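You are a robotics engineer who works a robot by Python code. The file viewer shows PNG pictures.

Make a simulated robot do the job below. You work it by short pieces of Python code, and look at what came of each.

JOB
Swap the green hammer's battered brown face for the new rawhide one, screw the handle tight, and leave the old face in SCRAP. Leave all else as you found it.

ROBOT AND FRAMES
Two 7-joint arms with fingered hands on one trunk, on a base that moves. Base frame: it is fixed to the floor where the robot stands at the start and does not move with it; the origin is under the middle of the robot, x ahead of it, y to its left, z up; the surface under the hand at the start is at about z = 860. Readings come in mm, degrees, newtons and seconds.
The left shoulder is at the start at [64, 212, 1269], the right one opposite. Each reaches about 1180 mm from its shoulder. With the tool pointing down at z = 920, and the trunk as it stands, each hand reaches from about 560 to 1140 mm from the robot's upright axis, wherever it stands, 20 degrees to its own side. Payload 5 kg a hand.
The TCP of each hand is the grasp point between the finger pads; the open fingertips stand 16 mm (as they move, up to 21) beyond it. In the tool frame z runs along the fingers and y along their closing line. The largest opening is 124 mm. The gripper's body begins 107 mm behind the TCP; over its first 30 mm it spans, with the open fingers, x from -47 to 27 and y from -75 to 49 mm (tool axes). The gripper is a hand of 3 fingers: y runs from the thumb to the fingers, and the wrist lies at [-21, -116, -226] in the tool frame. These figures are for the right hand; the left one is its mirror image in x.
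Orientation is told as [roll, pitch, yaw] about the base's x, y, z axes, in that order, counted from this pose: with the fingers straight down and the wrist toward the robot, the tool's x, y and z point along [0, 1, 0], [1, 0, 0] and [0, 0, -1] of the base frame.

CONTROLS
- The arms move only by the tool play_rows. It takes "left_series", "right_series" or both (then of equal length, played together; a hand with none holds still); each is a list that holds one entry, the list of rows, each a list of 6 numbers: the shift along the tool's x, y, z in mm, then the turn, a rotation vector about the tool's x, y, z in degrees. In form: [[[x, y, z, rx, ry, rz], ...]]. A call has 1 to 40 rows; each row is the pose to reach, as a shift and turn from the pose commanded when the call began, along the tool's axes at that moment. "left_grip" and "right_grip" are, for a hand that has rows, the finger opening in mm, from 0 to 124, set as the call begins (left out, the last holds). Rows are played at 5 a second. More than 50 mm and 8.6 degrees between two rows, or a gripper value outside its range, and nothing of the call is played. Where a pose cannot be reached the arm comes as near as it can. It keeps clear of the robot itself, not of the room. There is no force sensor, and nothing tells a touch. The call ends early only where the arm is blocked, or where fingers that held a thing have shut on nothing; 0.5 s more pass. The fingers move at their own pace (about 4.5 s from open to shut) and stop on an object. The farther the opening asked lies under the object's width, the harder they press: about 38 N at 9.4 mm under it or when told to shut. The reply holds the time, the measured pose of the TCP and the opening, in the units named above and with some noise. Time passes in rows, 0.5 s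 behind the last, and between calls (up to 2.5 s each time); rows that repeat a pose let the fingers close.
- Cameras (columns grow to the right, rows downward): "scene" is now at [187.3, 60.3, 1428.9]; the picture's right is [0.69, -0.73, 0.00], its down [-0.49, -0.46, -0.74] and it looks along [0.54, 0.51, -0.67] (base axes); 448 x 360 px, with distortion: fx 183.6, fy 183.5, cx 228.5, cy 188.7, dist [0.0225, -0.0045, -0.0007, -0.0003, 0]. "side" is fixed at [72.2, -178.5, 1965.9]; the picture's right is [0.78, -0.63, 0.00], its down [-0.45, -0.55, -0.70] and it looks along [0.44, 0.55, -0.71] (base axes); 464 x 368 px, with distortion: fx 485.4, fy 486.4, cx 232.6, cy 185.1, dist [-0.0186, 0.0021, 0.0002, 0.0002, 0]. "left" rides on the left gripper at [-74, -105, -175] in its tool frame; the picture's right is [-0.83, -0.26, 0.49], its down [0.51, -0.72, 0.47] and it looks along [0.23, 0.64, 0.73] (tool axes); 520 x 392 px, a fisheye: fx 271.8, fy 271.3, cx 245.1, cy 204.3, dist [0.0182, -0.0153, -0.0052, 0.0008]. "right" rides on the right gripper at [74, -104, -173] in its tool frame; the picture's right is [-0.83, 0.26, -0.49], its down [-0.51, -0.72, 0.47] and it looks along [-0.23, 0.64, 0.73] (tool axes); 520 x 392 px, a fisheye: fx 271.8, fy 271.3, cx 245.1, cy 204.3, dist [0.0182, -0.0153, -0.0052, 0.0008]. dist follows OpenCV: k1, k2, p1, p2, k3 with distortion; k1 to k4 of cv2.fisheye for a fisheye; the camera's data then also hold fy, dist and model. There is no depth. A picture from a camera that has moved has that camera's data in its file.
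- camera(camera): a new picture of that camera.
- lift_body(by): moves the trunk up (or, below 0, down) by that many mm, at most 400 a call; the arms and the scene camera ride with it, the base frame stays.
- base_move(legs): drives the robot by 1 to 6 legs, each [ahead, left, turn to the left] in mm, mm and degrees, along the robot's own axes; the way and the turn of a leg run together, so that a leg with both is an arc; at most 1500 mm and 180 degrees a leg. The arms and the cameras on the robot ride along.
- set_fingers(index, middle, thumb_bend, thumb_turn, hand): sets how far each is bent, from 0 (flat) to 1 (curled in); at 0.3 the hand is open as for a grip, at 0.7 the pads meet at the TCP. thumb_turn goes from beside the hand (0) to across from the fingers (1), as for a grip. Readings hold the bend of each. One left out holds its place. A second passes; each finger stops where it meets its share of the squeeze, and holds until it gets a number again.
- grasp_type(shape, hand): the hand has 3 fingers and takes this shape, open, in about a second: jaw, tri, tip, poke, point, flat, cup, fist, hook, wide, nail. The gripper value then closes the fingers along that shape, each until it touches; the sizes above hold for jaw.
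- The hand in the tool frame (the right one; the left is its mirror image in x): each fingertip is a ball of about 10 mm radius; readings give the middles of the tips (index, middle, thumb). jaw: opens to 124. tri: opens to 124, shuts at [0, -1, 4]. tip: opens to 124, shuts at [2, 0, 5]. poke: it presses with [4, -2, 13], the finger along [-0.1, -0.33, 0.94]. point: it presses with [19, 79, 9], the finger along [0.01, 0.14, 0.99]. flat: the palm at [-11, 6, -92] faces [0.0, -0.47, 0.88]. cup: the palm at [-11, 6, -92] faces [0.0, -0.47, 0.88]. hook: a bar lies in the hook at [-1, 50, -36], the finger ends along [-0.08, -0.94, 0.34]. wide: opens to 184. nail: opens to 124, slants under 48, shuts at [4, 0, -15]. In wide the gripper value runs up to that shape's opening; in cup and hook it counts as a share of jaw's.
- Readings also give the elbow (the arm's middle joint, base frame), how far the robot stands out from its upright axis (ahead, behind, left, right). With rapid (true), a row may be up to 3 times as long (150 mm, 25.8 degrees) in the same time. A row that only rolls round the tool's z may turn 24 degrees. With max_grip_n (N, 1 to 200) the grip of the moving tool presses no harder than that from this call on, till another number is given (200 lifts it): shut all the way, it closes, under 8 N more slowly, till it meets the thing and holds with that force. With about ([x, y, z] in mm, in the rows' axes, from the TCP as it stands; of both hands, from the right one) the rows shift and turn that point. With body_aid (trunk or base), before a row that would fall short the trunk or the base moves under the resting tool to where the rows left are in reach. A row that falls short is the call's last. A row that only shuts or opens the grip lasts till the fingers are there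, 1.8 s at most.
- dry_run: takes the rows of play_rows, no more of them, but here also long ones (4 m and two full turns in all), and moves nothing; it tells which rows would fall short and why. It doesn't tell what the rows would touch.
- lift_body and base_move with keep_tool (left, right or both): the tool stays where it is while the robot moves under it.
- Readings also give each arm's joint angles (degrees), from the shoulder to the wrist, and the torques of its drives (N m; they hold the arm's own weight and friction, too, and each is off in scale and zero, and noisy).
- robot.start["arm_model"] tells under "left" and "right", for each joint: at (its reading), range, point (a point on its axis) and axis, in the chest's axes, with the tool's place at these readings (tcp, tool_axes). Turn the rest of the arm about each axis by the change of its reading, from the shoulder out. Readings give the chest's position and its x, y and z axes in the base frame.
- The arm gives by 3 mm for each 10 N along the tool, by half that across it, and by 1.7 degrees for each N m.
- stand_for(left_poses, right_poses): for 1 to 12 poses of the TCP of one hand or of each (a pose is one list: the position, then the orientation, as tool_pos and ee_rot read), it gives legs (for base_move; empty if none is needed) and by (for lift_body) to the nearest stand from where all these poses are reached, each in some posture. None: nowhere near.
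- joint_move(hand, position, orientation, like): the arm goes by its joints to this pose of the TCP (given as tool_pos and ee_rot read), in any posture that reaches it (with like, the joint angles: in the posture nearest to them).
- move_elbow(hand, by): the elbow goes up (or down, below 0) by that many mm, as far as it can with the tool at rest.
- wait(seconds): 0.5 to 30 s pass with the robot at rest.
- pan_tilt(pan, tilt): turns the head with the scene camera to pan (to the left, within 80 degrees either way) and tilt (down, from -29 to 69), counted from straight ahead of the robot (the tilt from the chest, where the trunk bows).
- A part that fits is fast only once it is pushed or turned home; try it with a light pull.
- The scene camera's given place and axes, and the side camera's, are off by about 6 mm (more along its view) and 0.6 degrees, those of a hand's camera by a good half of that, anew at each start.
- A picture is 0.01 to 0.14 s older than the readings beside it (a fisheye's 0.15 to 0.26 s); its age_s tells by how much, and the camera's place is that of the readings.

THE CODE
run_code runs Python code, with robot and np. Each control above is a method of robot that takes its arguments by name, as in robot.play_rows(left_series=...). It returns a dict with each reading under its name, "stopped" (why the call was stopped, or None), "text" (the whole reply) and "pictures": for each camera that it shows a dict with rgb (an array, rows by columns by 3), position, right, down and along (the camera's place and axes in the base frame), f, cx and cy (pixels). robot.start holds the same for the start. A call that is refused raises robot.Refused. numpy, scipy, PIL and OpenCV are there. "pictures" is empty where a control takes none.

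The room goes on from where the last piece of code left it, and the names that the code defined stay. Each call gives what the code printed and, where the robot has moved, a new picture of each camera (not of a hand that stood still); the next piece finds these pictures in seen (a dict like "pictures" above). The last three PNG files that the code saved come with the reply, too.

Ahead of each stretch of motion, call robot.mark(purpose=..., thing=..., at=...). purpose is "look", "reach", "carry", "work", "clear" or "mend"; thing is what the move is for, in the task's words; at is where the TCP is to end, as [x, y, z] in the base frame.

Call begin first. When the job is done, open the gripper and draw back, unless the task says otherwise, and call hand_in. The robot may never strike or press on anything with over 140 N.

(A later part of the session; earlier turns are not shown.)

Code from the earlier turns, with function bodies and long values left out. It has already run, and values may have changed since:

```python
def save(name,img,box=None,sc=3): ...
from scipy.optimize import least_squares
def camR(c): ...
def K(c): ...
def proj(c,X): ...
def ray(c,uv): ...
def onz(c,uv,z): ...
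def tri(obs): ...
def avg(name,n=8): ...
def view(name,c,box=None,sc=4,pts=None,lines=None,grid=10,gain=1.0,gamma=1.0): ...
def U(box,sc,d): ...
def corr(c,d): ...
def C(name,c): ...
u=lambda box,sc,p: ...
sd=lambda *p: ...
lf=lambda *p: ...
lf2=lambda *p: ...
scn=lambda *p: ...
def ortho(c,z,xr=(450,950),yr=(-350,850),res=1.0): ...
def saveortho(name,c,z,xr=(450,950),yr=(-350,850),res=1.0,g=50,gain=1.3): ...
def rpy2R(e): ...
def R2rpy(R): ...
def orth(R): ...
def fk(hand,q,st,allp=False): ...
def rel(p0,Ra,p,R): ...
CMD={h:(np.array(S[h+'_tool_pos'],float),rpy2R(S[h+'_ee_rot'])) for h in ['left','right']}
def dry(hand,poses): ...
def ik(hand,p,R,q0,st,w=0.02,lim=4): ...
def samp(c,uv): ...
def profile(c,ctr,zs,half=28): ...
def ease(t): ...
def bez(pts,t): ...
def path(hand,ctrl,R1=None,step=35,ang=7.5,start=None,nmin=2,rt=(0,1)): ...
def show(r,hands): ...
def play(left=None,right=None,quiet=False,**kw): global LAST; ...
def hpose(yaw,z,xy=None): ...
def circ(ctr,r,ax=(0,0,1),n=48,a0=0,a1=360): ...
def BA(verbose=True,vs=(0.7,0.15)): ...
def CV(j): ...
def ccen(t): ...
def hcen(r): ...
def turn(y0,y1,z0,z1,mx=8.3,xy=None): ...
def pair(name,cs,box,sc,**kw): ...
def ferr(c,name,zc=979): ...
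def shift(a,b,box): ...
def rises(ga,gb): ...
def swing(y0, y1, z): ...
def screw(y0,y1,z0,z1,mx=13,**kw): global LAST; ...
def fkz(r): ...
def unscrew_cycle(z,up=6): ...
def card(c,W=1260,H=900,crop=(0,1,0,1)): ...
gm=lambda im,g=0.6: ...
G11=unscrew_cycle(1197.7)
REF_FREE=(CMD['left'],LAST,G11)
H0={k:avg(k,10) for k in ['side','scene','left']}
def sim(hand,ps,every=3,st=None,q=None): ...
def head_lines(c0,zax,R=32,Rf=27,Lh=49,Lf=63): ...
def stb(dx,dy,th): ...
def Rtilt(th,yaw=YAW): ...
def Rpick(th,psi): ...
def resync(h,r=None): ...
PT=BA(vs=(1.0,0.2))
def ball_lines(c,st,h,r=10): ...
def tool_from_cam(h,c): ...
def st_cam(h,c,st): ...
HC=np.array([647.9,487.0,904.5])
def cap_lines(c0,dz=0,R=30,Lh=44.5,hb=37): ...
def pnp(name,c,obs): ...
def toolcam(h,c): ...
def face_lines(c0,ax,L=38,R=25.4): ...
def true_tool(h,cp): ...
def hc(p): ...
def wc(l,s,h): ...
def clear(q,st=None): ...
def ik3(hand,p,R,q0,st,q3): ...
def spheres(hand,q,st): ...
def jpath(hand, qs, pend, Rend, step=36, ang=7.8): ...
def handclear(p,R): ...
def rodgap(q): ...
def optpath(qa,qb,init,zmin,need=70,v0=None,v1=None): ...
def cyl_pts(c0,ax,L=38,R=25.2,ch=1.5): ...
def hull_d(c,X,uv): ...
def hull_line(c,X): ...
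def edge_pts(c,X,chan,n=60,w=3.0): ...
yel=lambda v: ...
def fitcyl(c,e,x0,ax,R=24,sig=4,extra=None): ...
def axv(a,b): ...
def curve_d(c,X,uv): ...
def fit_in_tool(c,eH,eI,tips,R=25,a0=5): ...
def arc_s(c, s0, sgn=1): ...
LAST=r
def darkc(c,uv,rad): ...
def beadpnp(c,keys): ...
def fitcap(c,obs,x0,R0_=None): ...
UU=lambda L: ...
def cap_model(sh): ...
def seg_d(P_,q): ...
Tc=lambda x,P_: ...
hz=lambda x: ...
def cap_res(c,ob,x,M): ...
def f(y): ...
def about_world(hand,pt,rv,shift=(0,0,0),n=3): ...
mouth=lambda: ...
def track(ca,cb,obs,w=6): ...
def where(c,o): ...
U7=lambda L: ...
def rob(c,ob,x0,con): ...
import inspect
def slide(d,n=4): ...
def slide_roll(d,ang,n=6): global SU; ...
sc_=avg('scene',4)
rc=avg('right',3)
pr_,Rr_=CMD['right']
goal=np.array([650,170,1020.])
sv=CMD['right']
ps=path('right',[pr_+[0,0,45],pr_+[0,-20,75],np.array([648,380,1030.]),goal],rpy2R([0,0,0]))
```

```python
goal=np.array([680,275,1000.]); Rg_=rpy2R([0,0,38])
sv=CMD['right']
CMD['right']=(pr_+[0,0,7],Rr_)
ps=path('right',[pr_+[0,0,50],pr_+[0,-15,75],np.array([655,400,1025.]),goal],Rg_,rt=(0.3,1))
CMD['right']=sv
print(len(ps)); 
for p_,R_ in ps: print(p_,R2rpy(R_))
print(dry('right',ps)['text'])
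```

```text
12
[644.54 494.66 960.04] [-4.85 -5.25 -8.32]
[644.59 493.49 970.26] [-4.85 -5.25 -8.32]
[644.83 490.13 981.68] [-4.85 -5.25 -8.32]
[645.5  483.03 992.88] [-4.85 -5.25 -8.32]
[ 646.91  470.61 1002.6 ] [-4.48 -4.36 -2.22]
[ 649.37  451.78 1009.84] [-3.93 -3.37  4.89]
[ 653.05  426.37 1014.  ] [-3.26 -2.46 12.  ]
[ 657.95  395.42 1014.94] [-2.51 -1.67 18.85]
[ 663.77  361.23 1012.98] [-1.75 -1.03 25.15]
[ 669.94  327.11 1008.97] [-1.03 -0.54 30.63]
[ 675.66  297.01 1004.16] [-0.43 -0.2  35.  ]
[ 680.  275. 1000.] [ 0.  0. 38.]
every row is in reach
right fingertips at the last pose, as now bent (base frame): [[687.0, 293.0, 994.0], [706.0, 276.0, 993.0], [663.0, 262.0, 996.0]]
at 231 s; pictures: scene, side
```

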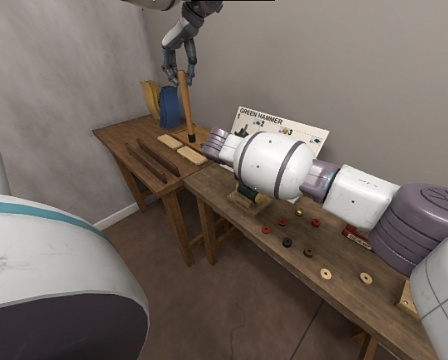

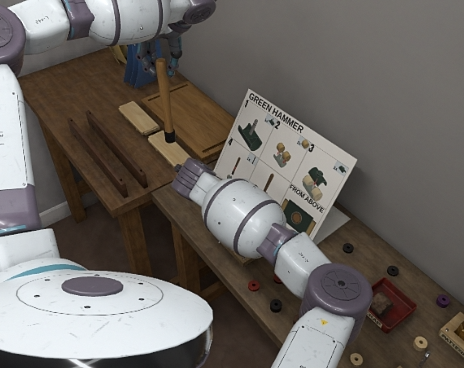

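```python
def occl(q,campos,pt):
    d=(pt-campos)/np.linalg.norm(pt-campos); out=[]
    for X,rad in spheres('right',q,LAST):
        v=X-campos; out.append(np.linalg.norm(v-(v@d)*d)-rad)
    return round(min(out))
sidepos=np.array(seen['side']['position']); scpos=np.array(seen['scene']['position'])
for goal,yw in (([680,275,1000.],38),([680,240,1000.],38),([670,220,990.],40),([650,220,990.],45),([690,250,990.],50)):
    CMD['right']=(pr_+[0,0,7],Rr_)
    ps=path('right',[pr_+[0,0,50],pr_+[0,-15,75],np.array([655,400,1025.]),np.array(goal)],rpy2R([0,0,yw]),rt=(0.3,1))
    CMD['right']=sv
    q=np.array(LAST['right_joint angles']); cl=[]
    for p_,R_ in ps:
        q,er=ik('right',p_,R_,q,LAST); cl.append(clear(q))
    print(goal,yw,np.round(q),er,np.min(cl,0),'side',occl(q,sidepos,np.array([648,487,960.])),occl(q,sidepos,np.array([648,440,905.])),'scene',occl(q,scpos,np.array([648,487,960.])),np.round(fk('right',q,LAST,True)[2][3]))
    cp=p_+R_@np.array([74,-104,-173.]); d=np.array([648,487,960.])-cp; print('   cam',cp,np.linalg.norm(d),R_.T@d/np.linalg.norm(d)@np.array([[-0.83,0.26,-0.49],[-0.51,-0.72,0.47],[-0.23,0.64,0.73]]).T)
```

```text
[680, 275, 1000.0] 38 [107.  22. -86. 106.  56. -67.  51.] 0.0009117833875543992 [ 88. 234.] side 52 25 scene 106 [ 517. -248. 1210.]
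   cam [ 552.49  269.28 1173.  ] 319.20496657734986 [-0.45 -0.34  0.83]
[680, 240, 1000.0] 38 [107.  27. -86. 109.  56. -66.  49.] 0.0007926854405370515 [ 87. 230.] side 81 45 scene 132 [ 505. -280. 1211.]
   cam [ 552.49  234.28 1173.  ] 344.03042092863683 [-0.47 -0.4   0.79]
[670, 220, 990.0] 40 [106.  29. -87. 111.  57. -64.  47.] 0.000808929758856266 [ 76. 229.] side 102 59 scene 145 [ 495. -302. 1209.]
   cam [ 542.77  209.84 1163.  ] 359.3083698557693 [-0.42 -0.46  0.78]
[650, 220, 990.0] 45 [106.  30. -87. 113.  58. -63.  43.] 0.0008624313418337647 [ 79. 236.] side 107 61 scene 145 [ 491. -310. 1210.]
   cam [ 524.13  198.79 1163.  ] 373.65544369967864 [-0.32 -0.46  0.82]
[690, 250, 990.0] 50 [106.  26. -87. 104.  64. -59.  33.] 0.0011535601329694689 [ 73. 208.] side 104 67 scene 152 [ 506. -277. 1208.]
   cam [ 566.46  217.9  1163.  ] 346.8045326318255 [-0.36 -0.42  0.83]
at 231 s; pictures: none, as the robot has not moved
```

```python
goal=np.array([680,262,1000.])
robot.mark(purpose="clear",thing="upper half of the green hammer's head",at=[680,262,1000])
r=play(right=[(pr_+[0,0,6],Rr_)],right_grip=44)
if r['right_width']>36:
    ps=path('right',[pr_+[0,0,50],pr_+[0,-15,75],np.array([655,400,1025.]),goal],rpy2R([0,0,42]),rt=(0.3,1))
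    r=play(right=ps)
s1=avg('side',8); rc=avg('right',4)
pair('a.png',[H0['side'],s1],(208,198,280,262),8,gamma=0.7)
u_=proj(rc,[HC+[0,0,25]])[0]
view('c.png',rc,(u_[0]-70,u_[1]-65,u_[0]+70,u_[1]+65),6,grid=20,gamma=0.7)
```

```text
right pos [645.8, 497.1, 950.8] cmd [644.5 494.9 951.5] rot [-4.7, -5.5, -8.6] cmd [-4.9 -5.3 -8.3] w 26.0
  tips [[10.0, 18.3, 4.6], [-15.7, 23.2, 4.6], [-1.2, -24.4, 2.8]] bend [0.65, 0.61, 0.6, 1.0] 
  q [104.5, -16.2, -93.3, 77.4, 39.9, -100.3, 98.4] tau [38.13, -6.9, 19.11, 3.25, -1.09, -0.22, 0.09] elbow [507.6, 70.4, 1187.6]
t 232.0 stopped None chest [47.0, 112.9, 1278.2]
at 232 s; pictures: scene, right, side, a.png, c.png
```

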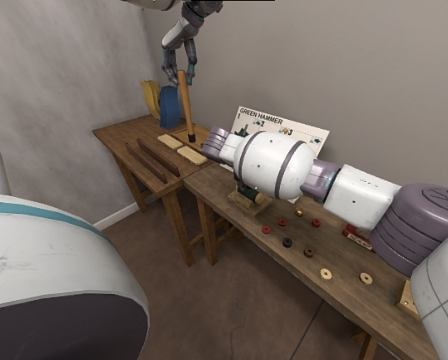

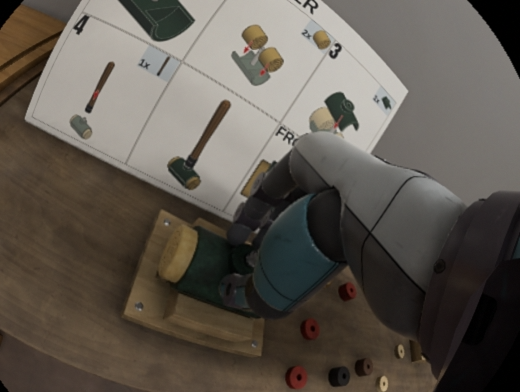

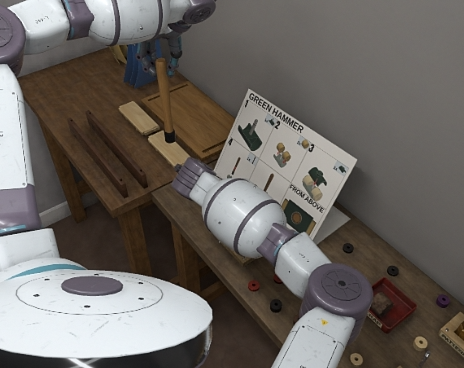

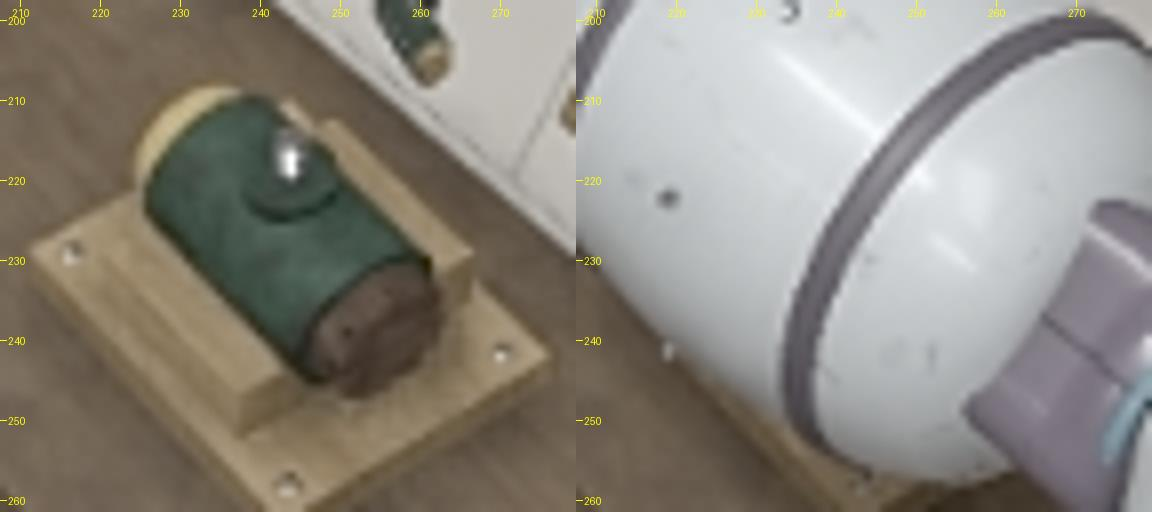

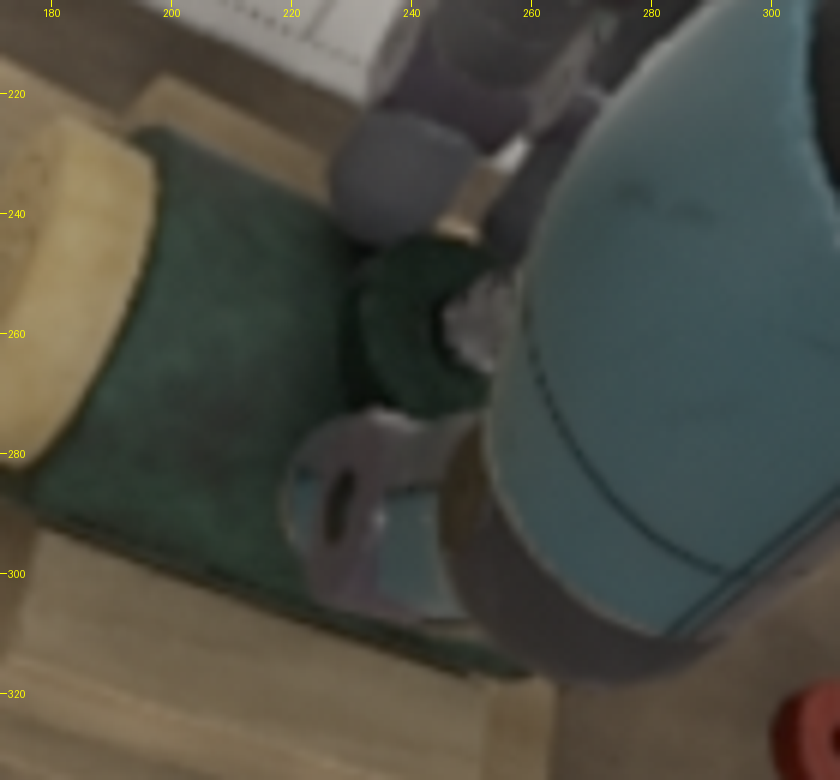

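```python
rr=robot.camera(camera='right'); w_=rr.get('right_width'); print(w_)
if w_ is None or w_<38:
    r=play(right=[CMD['right']],right_grip=44); w_=r['right_width']
if w_>36:
    ps=path('right',[pr_+[0,0,50],pr_+[0,-15,75],np.array([655,400,1025.]),goal],rpy2R([0,0,42]),rt=(0.3,1))
    r=play(right=ps)
s1=avg('side',8); rc=avg('right',4)
pair('a.png',[H0['side'],s1],(208,198,280,262),8,gamma=0.7)
u_=proj(rc,[HC+[0,0,25]])[0]
view('c.png',rc,(u_[0]-70,u_[1]-65,u_[0]+70,u_[1]+65),6,grid=20,gamma=0.7)
```

```text
None
right pos [645.4, 495.2, 950.2] cmd [644.5 494.9 951.5] rot [-4.7, -5.3, -8.5] cmd [-4.9 -5.3 -8.3] w 42.3
  tips [[8.7, 32.5, 4.9], [-14.8, 31.8, 5.4], [-0.4, -33.0, 4.0]] bend [0.56, 0.55, 0.57, 1.0] 
  q [104.5, -16.2, -93.2, 77.4, 40.0, -100.3, 98.3] tau [39.39, -6.74, 18.05, 2.54, -1.4, -0.18, 0.1] elbow [505.7, 68.8, 1192.1]
t 232.8 stopped None chest [46.7, 112.7, 1278.3]
right pos [682.8, 262.3, 996.7] cmd [ 680.  262. 1000.] rot [0.1, -0.1, 41.8] cmd [ 0.  0. 42.] w 42.2
  tips [[8.7, 32.5, 4.9], [-14.8, 31.8, 5.4], [-0.4, -33.0, 4.0]] bend [0.56, 0.55, 0.57, 1.0] 
  q [106.4, 24.5, -86.5, 106.6, 57.7, -64.3, 45.4] tau [42.41, -2.75, 20.58, 2.43, -0.62, 0.97, 0.24] elbow [508.9, -261.6, 1208.4]
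t 235.9 stopped None chest [46.5, 113.1, 1278.6]
at 236 s; pictures: scene, right, side, a.png, c.png
```

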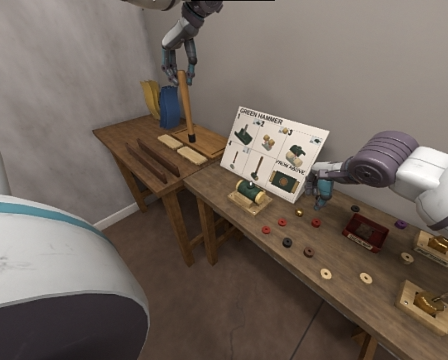

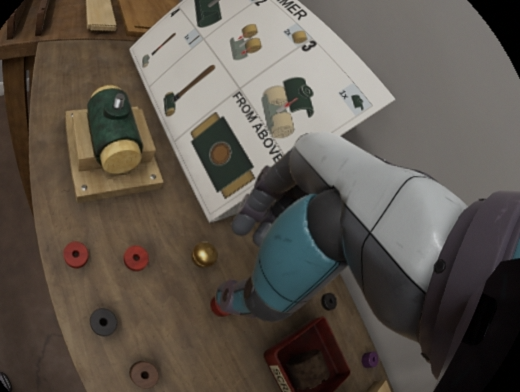

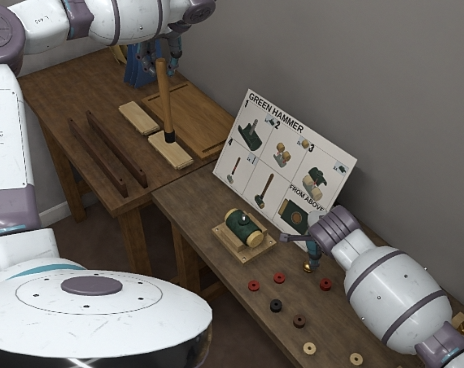

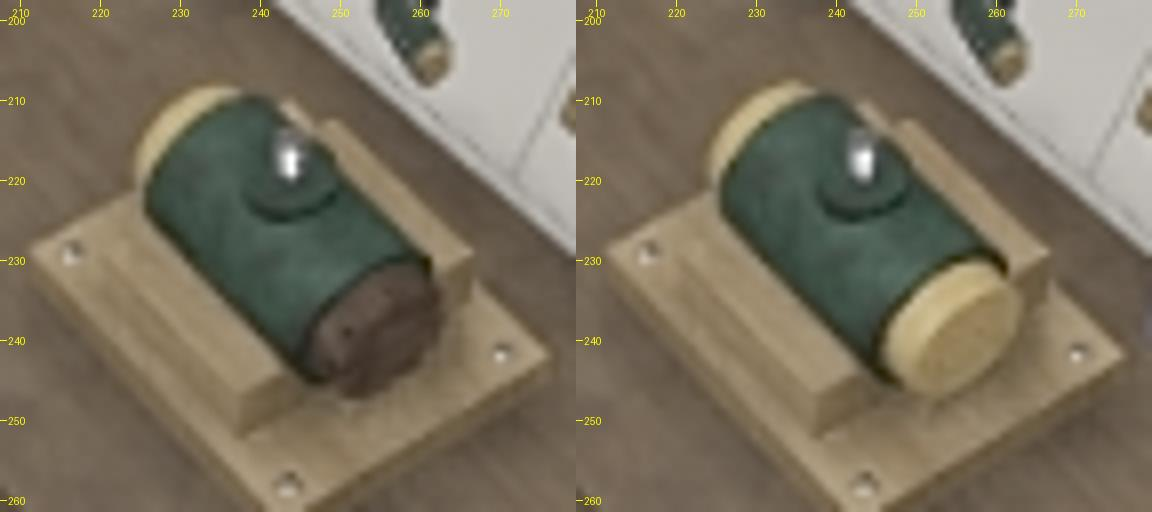

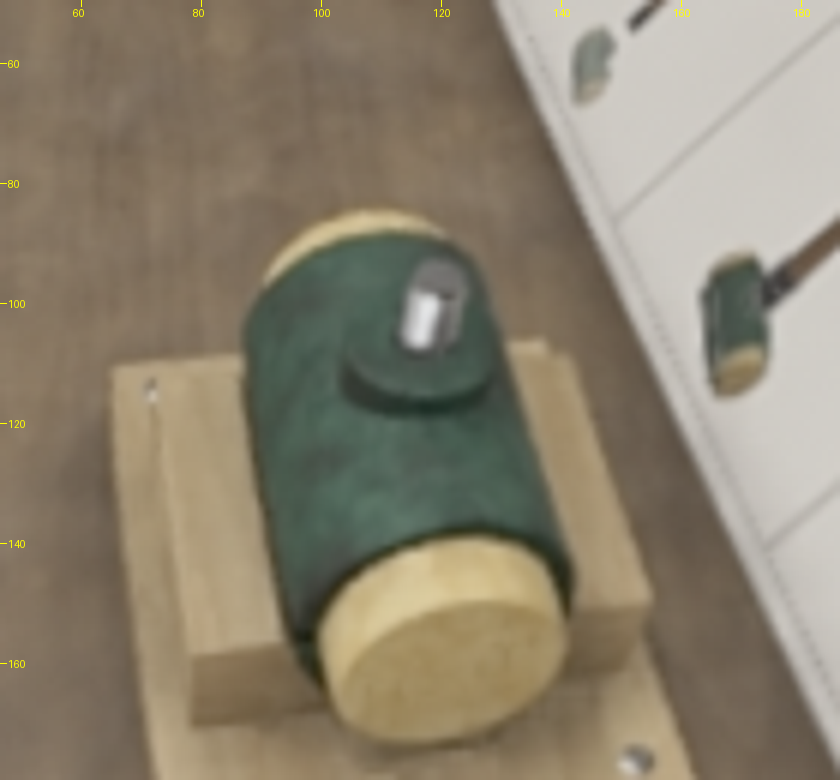

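```python
H1={'side':s1,'right':rc}
print(REF_FREE[1]['text']); print(REF_FREE[0])
print(PT)
pair('a.png',[H0['side'],s1],(230,205,258,230),20,gamma=0.7,grid=5)
view('b.png',G11['left'],None,2,grid=50)
```

```text
time_s: 114.8
left_tool_pos: [650.6, 484.7, 1203.7]
left_ee_rot: [0.1, -0.1, 115.1]
left_width: 21.3
left_shape: jaw
left_bend: [0.62, 0.62, 0.64, 1.0]
left_fingertips: [[-7.9, 23.2, 5.9], [16.4, 22.4, 4.9], [0.1, -17.8, 3.1]]
left_joint angles: [-7.0, 138.6, 22.7, 98.3, 106.2, -98.3, 141.9]
left_joint torques: [31.23, 20.54, 12.82, -11.81, -1.15, -1.04, 0.35]
left_elbow: [286.7, 517.2, 1563.6]
right_tool_pos: [752.4, 9.0, 1023.9]
right_ee_rot: [0.0, 0.0, -0.1]
right_width: 124.0
right_shape: jaw
right_bend: [0.3, 0.3, 0.3, 0.97]
right_fingertips: [[8.8, 71.4, 3.8], [-16.1, 71.8, 4.5], [0.2, -71.6, 1.4]]
right_joint angles: [68.7, 7.3, -32.0, 107.1, 10.5, -109.0, 34.9]
right_joint torques: [37.51, -5.91, 10.47, 10.43, -0.54, 1.2, -0.03]
right_elbow: [417.6, -253.0, 949.7]
left joints allow a turn about the tool's z of: [300.0, -50.0]
trunk travel left (down, up): [-461.0, 102.0]
robot x, y, heading: [0.8, -0.9, 0.4]
stands out: [848.0, 260.0, 612.0, 332.0]
chest position: [47.2, 0.7, 1277.0]
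chest axes: [[0.9092, -0.0001, -0.4164], [0.0, 1.0, -0.0003], [0.4164, 0.0003, 0.9092]]
head pan, tilt: [43.3, 42.1]
(array([ 651.6 ,  484.49, 1203.7 ]), array([[-0.91, -0.42,  0.  ],
       [-0.42,  0.91,  0.  ],
       [ 0.  ,  0.  , -1.  ]]))
{'bf1': array([856.09, 275.36, 863.6 ]), 'black1': array([570.12, 264.82, 873.9 ]), 'brown': array([585.69, 196.59, 874.33]), 'cBL': array([739.13, 756.09, 867.16]), 'cBR': array([754.01, 339.62, 860.05]), 'cTL': array([ 894.32,  764.99, 1120.93]), 'cTR': array([ 902.8 ,  344.02, 1122.54]), 'cream1': array([555.3 , 129.75, 866.39]), 'cream2': array([621.48,  41.4 , 866.44]), 'cream3': array([770.83, -30.57, 873.1 ]), 'hTop': array([ 649.17,  487.04, 1215.43]), 'jigR': array([ 664.33, -113.8 ,  883.05]), 'kFL': array([701.43, 524.77, 902.02]), 'kFR': array([698.64, 445.23, 901.98]), 'kNL': array([597.38, 529.2 , 902.05]), 'kNR': array([594.82, 448.68, 902.22]), 'pFL': array([710.36, 559.64, 874.31]), 'pFR': array([704.9 , 409.96, 874.37]), 'pNL': array([589.88, 563.79, 874.47]), 'pNR': array([584.87, 414.09, 874.34]), 'red1': array([566.47, 347.61, 866.08]), 'red2': array([635.26, 322.74, 866.12]), 'red3': array([714.79, 228.95, 873.77]), 'sFL': array([696.96, 548.81, 874.95]), 'sFR': array([692.58, 421.  , 874.95]), 'sNL': array([601.61, 552.3 , 874.78]), 'sNR': array([597.11, 424.87, 874.89]), 'stN': array([838.32, -50.96, 885.72]), 'stud': array([647.89, 486.99, 961.61])}
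at 236 s; pictures: a.png, b.png
```

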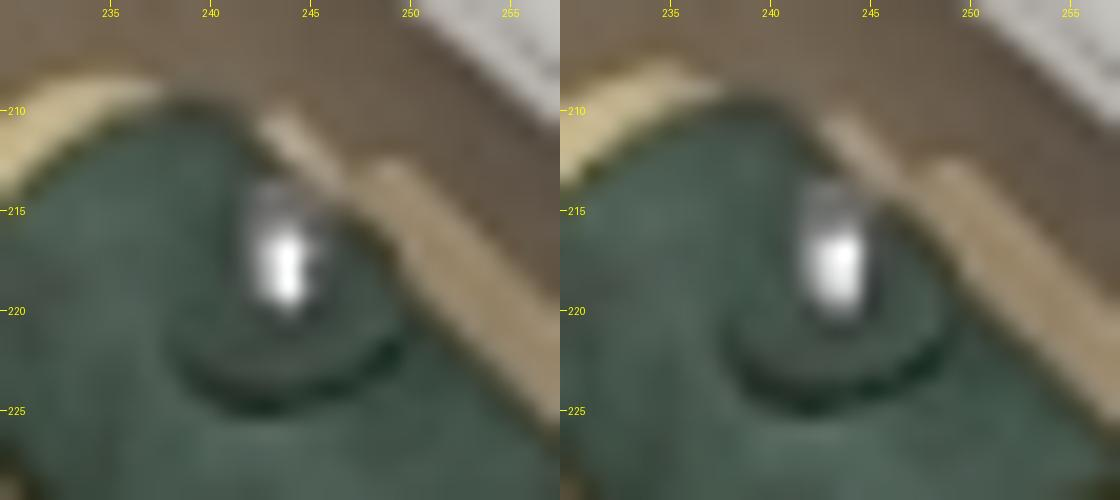

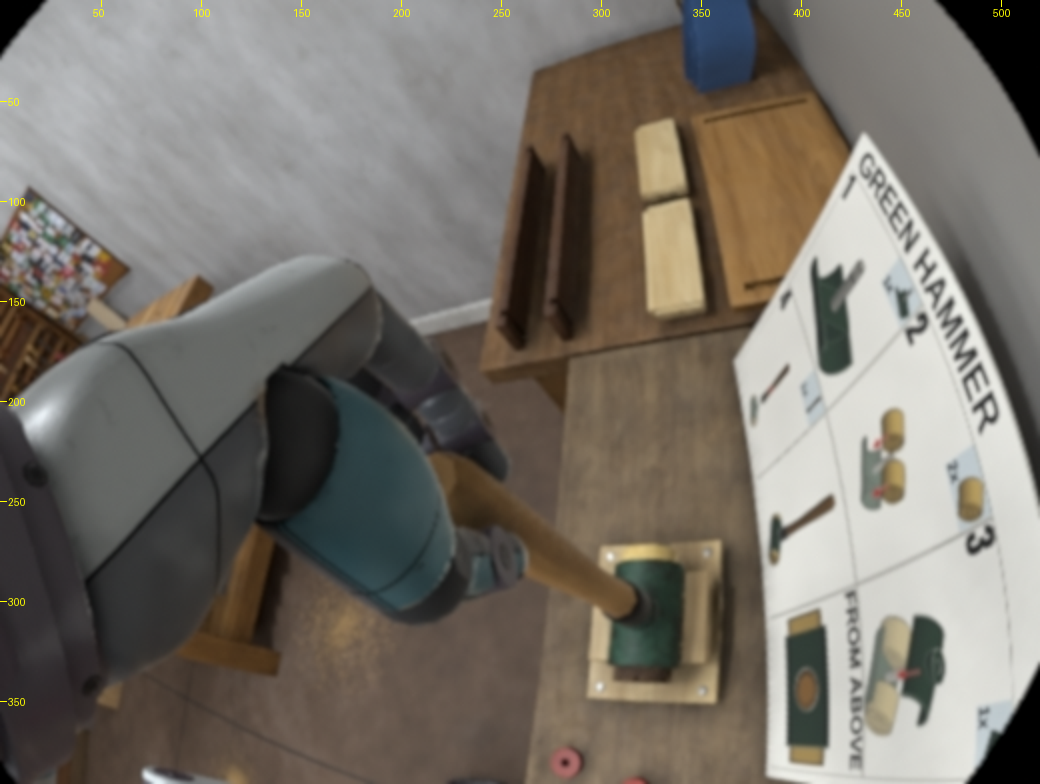

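```python
print(shift(H0['side'],s1,(240,212,247,222)),shift(H0['side'],s1,(236,219,251,227)),shift(H0['side'],s1,(224,208,237,221)),shift(H0['side'],s1,(236,254,252,266)))
print(LAST['left_tool_pos'],LAST['left_ee_rot'],CMD['left'][0],R2rpy(CMD['left'][1]))
CMD['left']=(CMD['left'][0],rpy2R([0,0,115]))
tp,tR=hpose(115,1217)
robot.mark(purpose="carry",thing="green hammer's handle",at=[float(x) for x in hpose(115,1199)[0]])
pl_=CMD['left'][0]
ps=path('left',[np.array([645,600,1262.]),np.array([tp[0],tp[1]+5,1250.]),tp],tR,step=32)
d_=dry('left',ps); print(len(ps),d_['text'])
if 'every row' in d_['text']:
    r=play(left=ps)
    K1={k:avg(k,6) for k in ('side','scene','left','right')}
    view('a.png',K1['side'],(222,185,266,235),16,gamma=0.7,grid=5)
    view('b.png',K1['right'],(85,45,165,130),10,gamma=0.7,grid=10)
    pair('c.png',[G11['left'],K1['left']],(280,260,370,360),7,gamma=0.7)
```

```text
[-0.35 -0.01  1.  ] [-0.38 -0.08  0.97] [-0.32 -0.11  0.99] [-0.05  0.02  0.97]
[636.2, 814.2, 1265.0] [-0.2, 0.0, 115.0] [ 634.7   816.94 1262.86] [  0.     0.22 114.98]
18 every row is in reach
left fingertips at the last pose, as now bent (base frame): [[648.0, 504.0, 1214.0], [627.0, 494.0, 1214.0], [659.0, 464.0, 1216.0]]
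left pos [651.9, 481.1, 1220.0] cmd [ 651.6  484.5 1217. ] rot [-0.2, -0.1, 115.0] cmd [  0.   0. 115.] w 20.7
  tips [[-6.8, 21.8, 4.7], [16.4, 21.8, 5.4], [0.2, -18.6, 3.3]] bend [0.62, 0.62, 0.64, 1.0] 
  q [-11.2, 144.2, 33.0, 100.9, 112.4, -102.2, 151.9] tau [33.66, 12.79, 12.45, -12.28, -1.03, -1.18, 0.24] elbow [320.5, 589.0, 1576.9]
t 239.9 stopped None chest [46.7, 112.6, 1278.5]
at 240 s; pictures: scene, left, side, a.png, b.png, c.png
```

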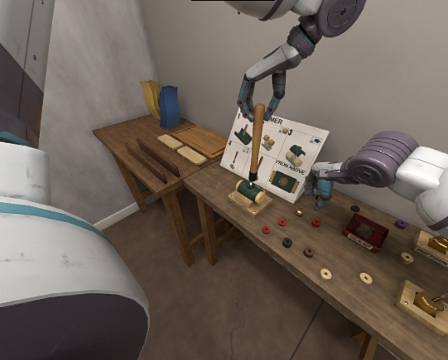

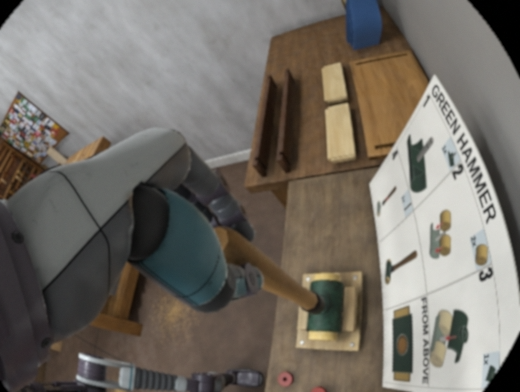

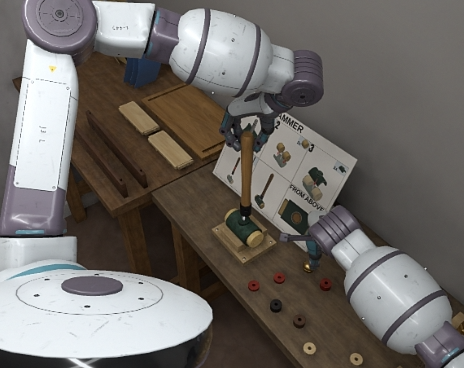

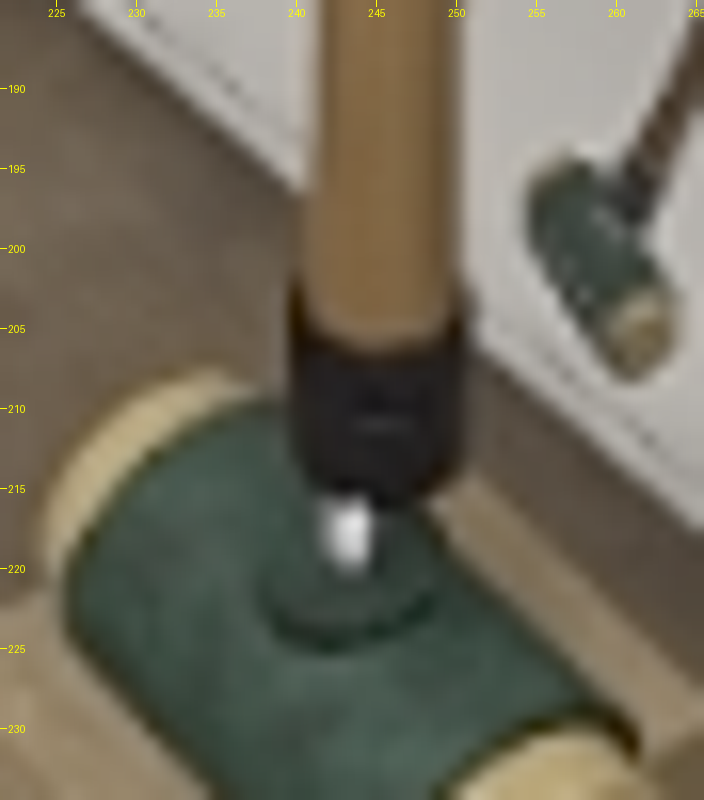

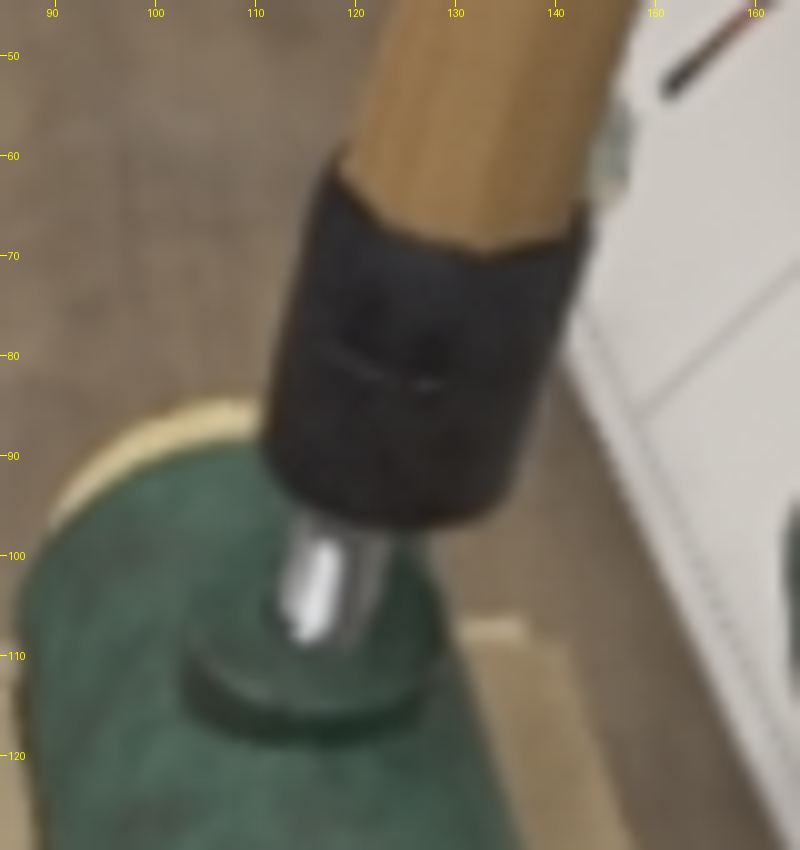

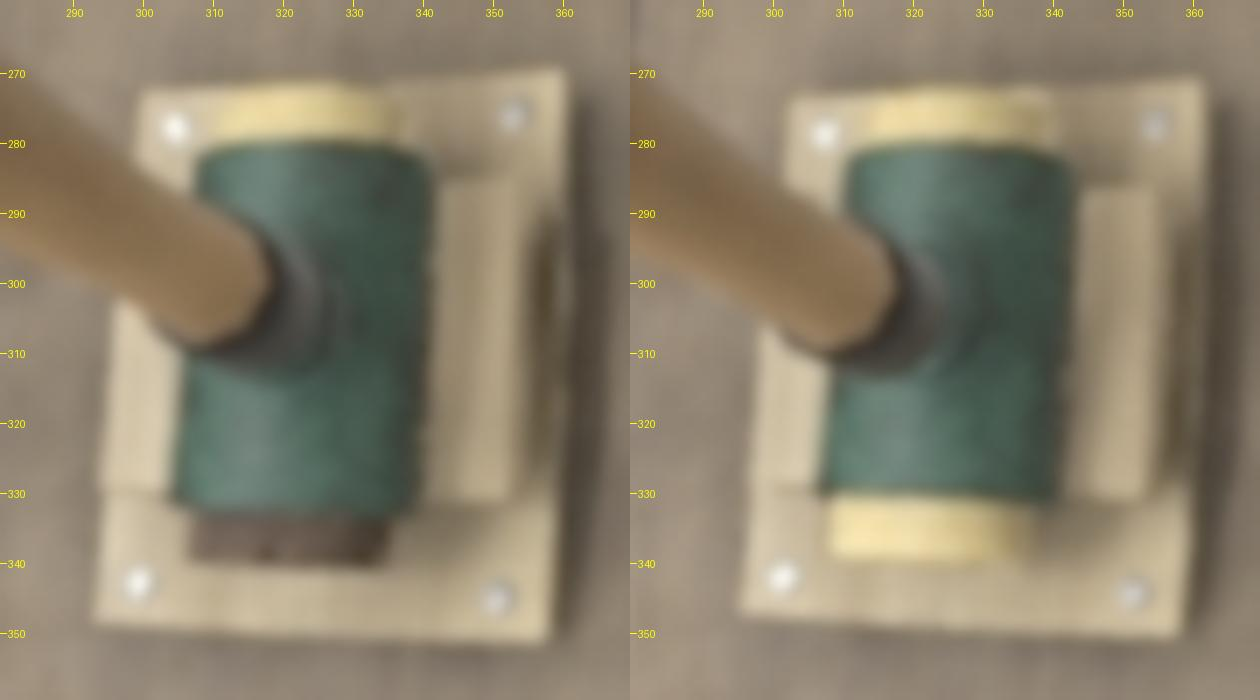

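```python
view('a.png',H1['right'],(60,80,170,205),8,gamma=0.7,grid=10)
view('b.png',H1['right'],(98,86,134,122),24,gamma=0.7,grid=5)
view('c.png',K1['scene'],(225,155,280,220),13,gamma=0.7,grid=5)
print(shift(H1['right'],K1['right'],(70,175,165,200)),shift(H1['right'],K1['right'],(100,110,128,122)))
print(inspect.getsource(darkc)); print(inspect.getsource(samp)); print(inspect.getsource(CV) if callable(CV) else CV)
```

```text
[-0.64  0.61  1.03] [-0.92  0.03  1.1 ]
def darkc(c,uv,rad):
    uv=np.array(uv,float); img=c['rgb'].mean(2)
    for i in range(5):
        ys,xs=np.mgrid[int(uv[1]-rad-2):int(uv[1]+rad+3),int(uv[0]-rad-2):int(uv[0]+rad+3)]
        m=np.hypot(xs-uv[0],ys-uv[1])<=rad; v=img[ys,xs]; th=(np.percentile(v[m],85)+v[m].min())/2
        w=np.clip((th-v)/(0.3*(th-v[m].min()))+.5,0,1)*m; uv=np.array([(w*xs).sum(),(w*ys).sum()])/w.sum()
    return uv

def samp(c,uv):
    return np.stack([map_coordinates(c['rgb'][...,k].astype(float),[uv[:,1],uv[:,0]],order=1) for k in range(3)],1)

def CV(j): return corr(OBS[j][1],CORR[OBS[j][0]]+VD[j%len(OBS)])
at 240 s; pictures: a.png, b.png, c.png
```

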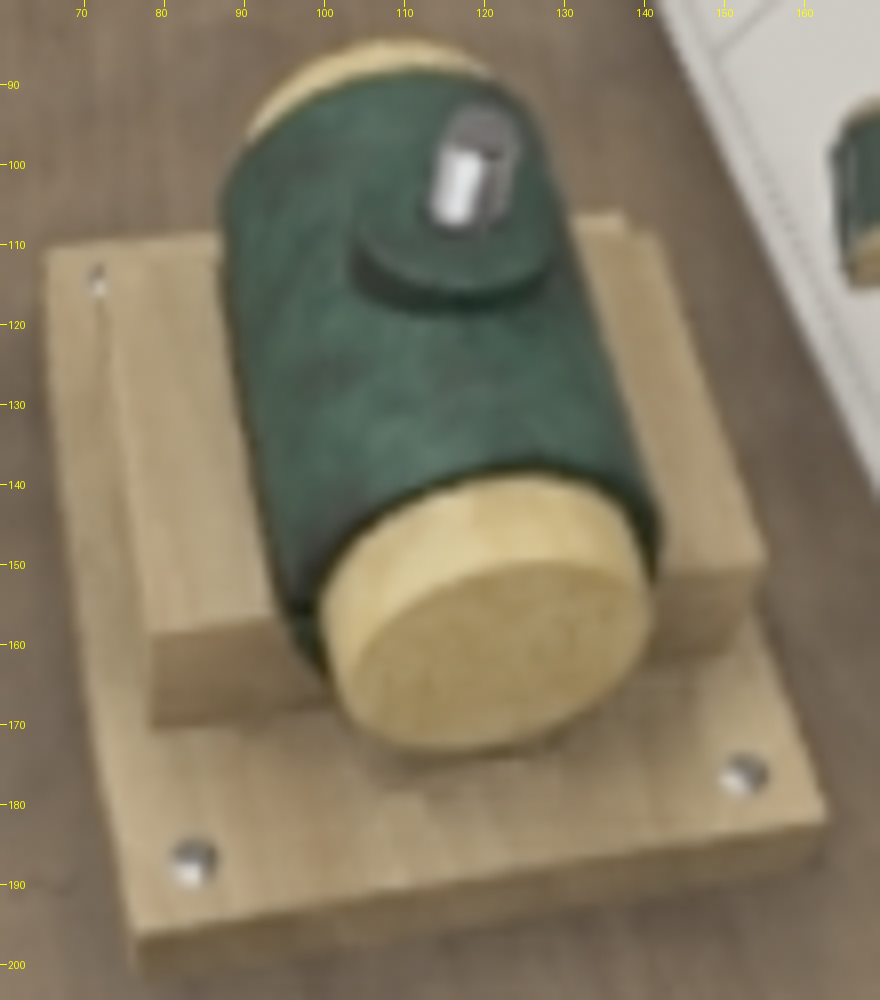

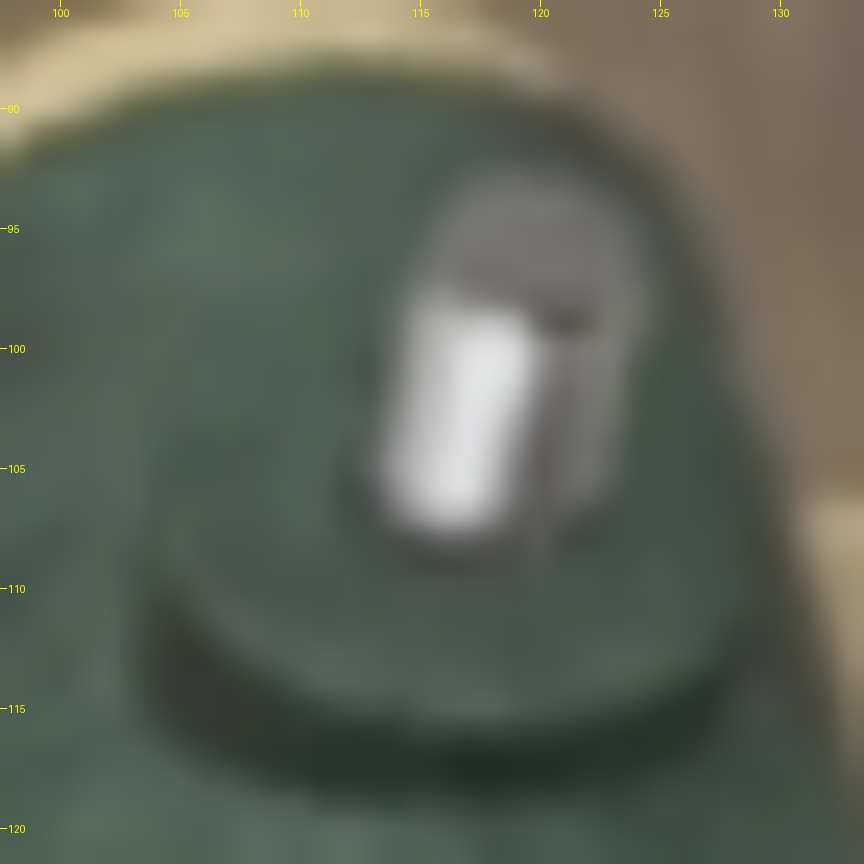

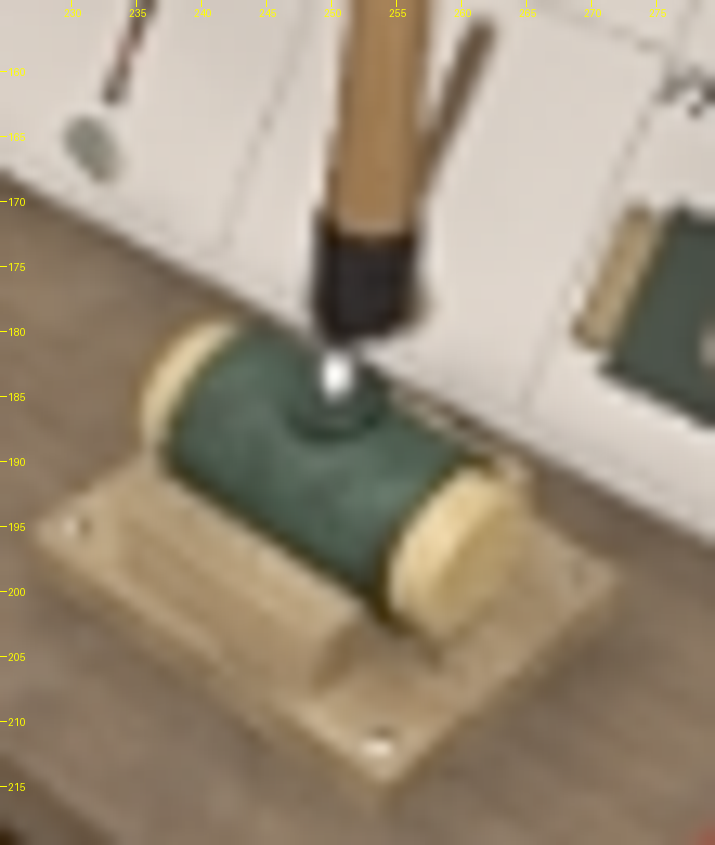

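```python
STUD=np.array([647.2,487.6,961.0])
cr0=pnp('right',H1['right'],dict(sNR=(83.7,187.1),sFR=(152.5,176.2),pNR=(76.3,196.2),pFR=(163,182),kNR=(78.2,158.6),kFR=(155.4,149.6),pNL=(65.2,110.7),red1=tuple(darkc(H1['right'],(78,253),4)),red2=tuple(darkc(H1['right'],(137,257),4))))
print('stud in right cam, on z',onz(cr0,[(119.6,96.0)],961) if True else None, proj(cr0,[STUD,PT['stud']]))
cs0=dict(CV(2)); 
print('side',proj(cs0,[PT['stud'],STUD]))
print(cr0['position'],cs0['position'])
def anchor(c0,img,ref,box):
    # same camera, turned so that the picture shift in box is taken up
    s=shift(ref,img,box)[:2]; P=np.array([STUD,HC+[0,-40,0],HC+[30,0,0]]); t=proj(c0,P)+s
    d=least_squares(lambda d:np.r_[(proj(corr(c0,np.r_[d,0,0,0]),P)-t).ravel(),d*.05],np.zeros(3)).x
    c=dict(corr(c0,np.r_[d,0,0,0])); c['rgb']=img['rgb']; return c
def cyl_lines(c,P,r,L,ax=np.array([0,0,1.])):
    d=np.array(c['position'])-P; d-=ax*(d@ax); D=np.linalg.norm(d); d/=D; n=np.cross(ax,d); a0=np.arccos(r/D)
    aa=np.linspace(-a0,a0,25); arc=P+r*(np.outer(np.cos(aa),d)+np.outer(np.sin(aa),n))
    return [np.linspace(arc[0]+ax*L,arc[0],12),arc,np.linspace(arc[-1],arc[-1]+ax*L,12),arc+ax*L]
def dist_poly(c,line,uv):
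    q=proj(c,line); a,b=q[:-1],q[1:]; t=np.clip(((uv-a)*(b-a)).sum(1)/((b-a)**2).sum(1),0,1); f=a+(b-a)*t[:,None]; i=np.argmin(np.linalg.norm(f-uv,axis=1)); e=(b-a)[i]/np.linalg.norm((b-a)[i]); v=uv-f[i]
    return e[0]*v[1]-e[1]*v[0]
def edges(c,line,idx,rng=2.0):
    q=proj(c,line); out=[]
    for i in idx:
        e=q[min(i+1,len(q)-1)]-q[max(i-1,0)]; e/=np.linalg.norm(e); n=np.array([-e[1],e[0]]); ts=np.arange(-rng,rng+.01,.1)
        v=sum(samp(c,q[i]+np.outer(ts,n)+e*k)[:,1] for k in (-.5,0,.5)); g=np.abs(np.gradient(v))**2; out.append(q[i]+n*(g*ts).sum()/g.sum())
    return out
def fit_ferr(cams,x0,show_=True):
    x=np.array(x0,float)
    for it in range(5):
        ob=[]
        for c,w in cams:
            Ls=cyl_lines(c,x[:3],x[3],36)
            for j,idx in ((0,range(3,11)),(1,range(4,21,2)),(2,range(1,9))):
                ob+=[(c,w,j,uv) for uv in edges(c,Ls[j],idx)]
        f=lambda x:[w*dist_poly(c,cyl_lines(c,x[:3],x[3],36)[j],uv) for c,w,j,uv in ob]
        s=least_squares(f,x,loss='soft_l1',f_scale=.3); x=s.x
    print('ferrule',x,'rms',np.sqrt(np.mean(s.fun**2)),'rel stud',x[:3]-STUD); return x
cr1=anchor(cr0,K1['right'],H1['right'],(85,135,160,192)); cs1=dict(cs0); cs1['rgb']=K1['side']['rgb']
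xf=fit_ferr([(cr1,1),(cs1,1)],[650,485,974,14.5])
view('a.png',cr1,(85,45,165,130),10,gamma=0.7,lines=cyl_lines(cr1,xf[:3],xf[3],36)+cyl_lines(cr1,STUD-[0,0,17],6,17))
view('b.png',cs1,(222,185,266,235),16,gamma=0.7,grid=5,lines=cyl_lines(cs1,xf[:3],xf[3],36)+cyl_lines(cs1,STUD-[0,0,17],6,17))
```

```text
pnp [ 3.57  1.97 -1.24 -0.05 -0.14 -0.03] rms 0.26189516930667417
stud in right cam, on z [647.76 489.27 961.  ] [[119.43  96.92]
 [120.18  96.85]]
side [[243.71 214.92]
 [243.37 215.06]]
[ 553.12  242.93 1179.06] [  78.34 -176.71 1959.98]
ferrule [647.76 481.13 978.86  15.35] rms 0.3284310249342437 rel stud [ 0.56 -6.47 17.86]
at 240 s; pictures: a.png, b.png
```

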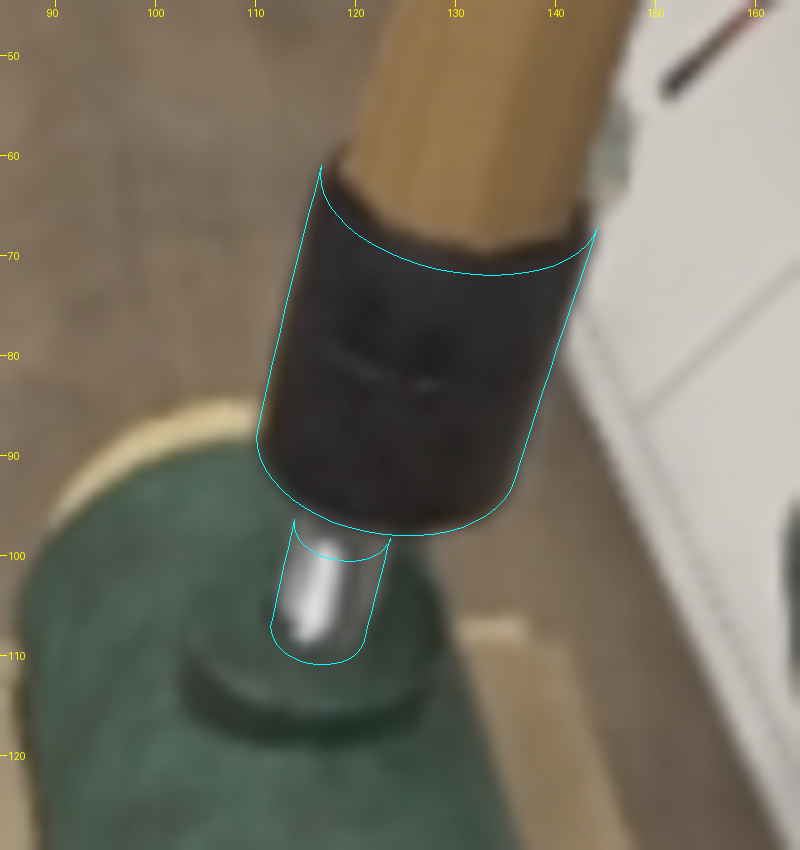

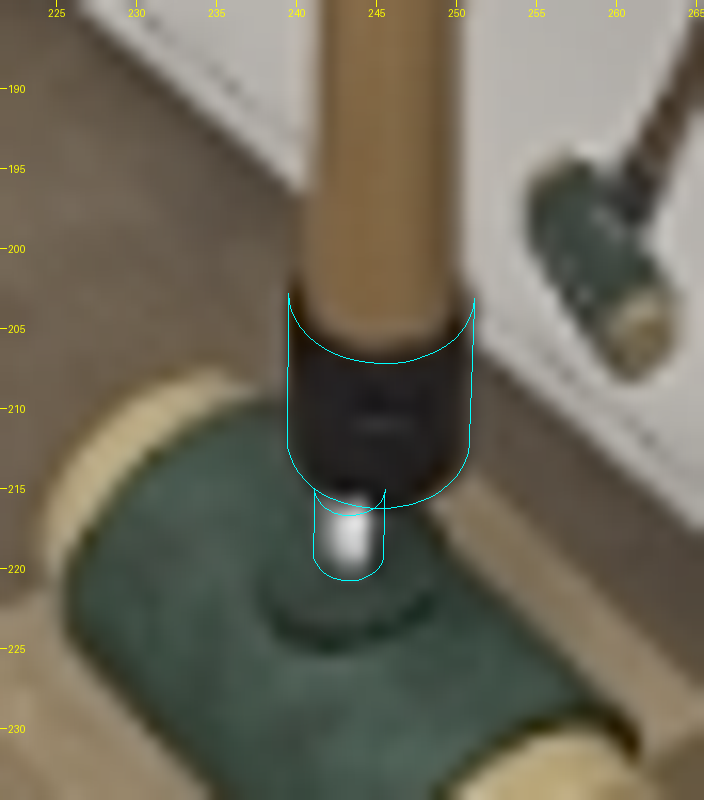

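```python
g=G11['left']
print('ferrule shift in left cam',shift(g,K1['left'],(303,292,323,314)),shift(g,K1['left'],(270,262,292,298)))
oG=dict(sNL=(304.4,277.7),sFL=(352.6,276.3),sNR=(299.2,342.7),sFR=(350.5,345.0))
cg=pnp('left',g,oG)
def relcam(cref,img,keys,half=6,guess=None):
    c0=C('left',img); obs={}; 
    for k in keys:
        P=PT[k] if isinstance(k,str) else np.array(k)
        a=proj(cref,[P])[0]; b=proj(c0,[P])[0]+(a-proj(C('left',g),[P])[0]); dd=np.round(b-a).astype(int)
        im2=dict(rgb=np.roll(img['rgb'],(-dd[1],-dd[0]),(0,1))); ai=np.round(a).astype(int)
        s=shift(cref,im2,(ai[0]-half,ai[1]-half,ai[0]+half+1,ai[1]+half+1)); obs[str(k)]=(P,a+dd+s[:2])
    Ps=np.array([v[0] for v in obs.values()]); uv=np.array([v[1] for v in obs.values()])
    s=least_squares(lambda d:np.r_[((proj(corr(c0,d),Ps)-uv)/.15).ravel(),d[:3]/4,d[3:]/.3],np.zeros(6),loss='soft_l1'); print('rel',s.x,np.round(s.fun[:-6]*.15,2))
    return corr(c0,s.x)
KEYS=['sNL','sFL','sNR','sFR','pNL','pFL','pNR','pFR','red1','cBL','cTL']
cl1=relcam(cg,K1['left'],KEYS)
def carry(ca,cb,P): return np.array(cb['position'])+camR(cb).T@(camR(ca)@(P-np.array(ca['position'])))
print('ferrule if it had been on the stud axis in G11:',carry(cg,cl1,np.array([647.9,487,961.]))-STUD,'top',carry(cg,cl1,np.array([648,487,1204.])))
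xg=fit_ferr([(cr1,1),(cs1,1)],xf)
pair('c.png',[cl1,cl1],(295,280,340,325),13,gamma=0.7,lines=cyl_lines(cl1,xf[:3],15,36))
view('b.png',cg,(295,280,340,325),13,gamma=0.7,lines=cyl_lines(cg,np.array([647.9,487,961.]),15,36))
```

```text
ferrule shift in left cam [0.54 0.49 0.97] [1.89 2.46 0.99]
pnp [ 2.11  0.35 -1.58  0.11  0.52  0.4 ] rms 0.39754372774423485
rel [ 2.68 -1.44 -1.41 -0.2   0.04 -0.01] [ 0.07 -0.01  0.02 -0.09 -0.07 -0.04  0.45  0.26 -0.12 -0.15  0.08  0.02  0.03 -0.06 -0.04  0.12 -0.03  0.01 -0.04 -0.04 -0.06  0.08]
ferrule if it had been on the stud axis in G11: [ 1.03 -2.54 15.84] top [ 648.29  484.31 1219.83]
ferrule [647.76 481.13 978.86  15.35] rms 0.328473173969859 rel stud [ 0.56 -6.47 17.86]
at 240 s; pictures: c.png, b.png
```

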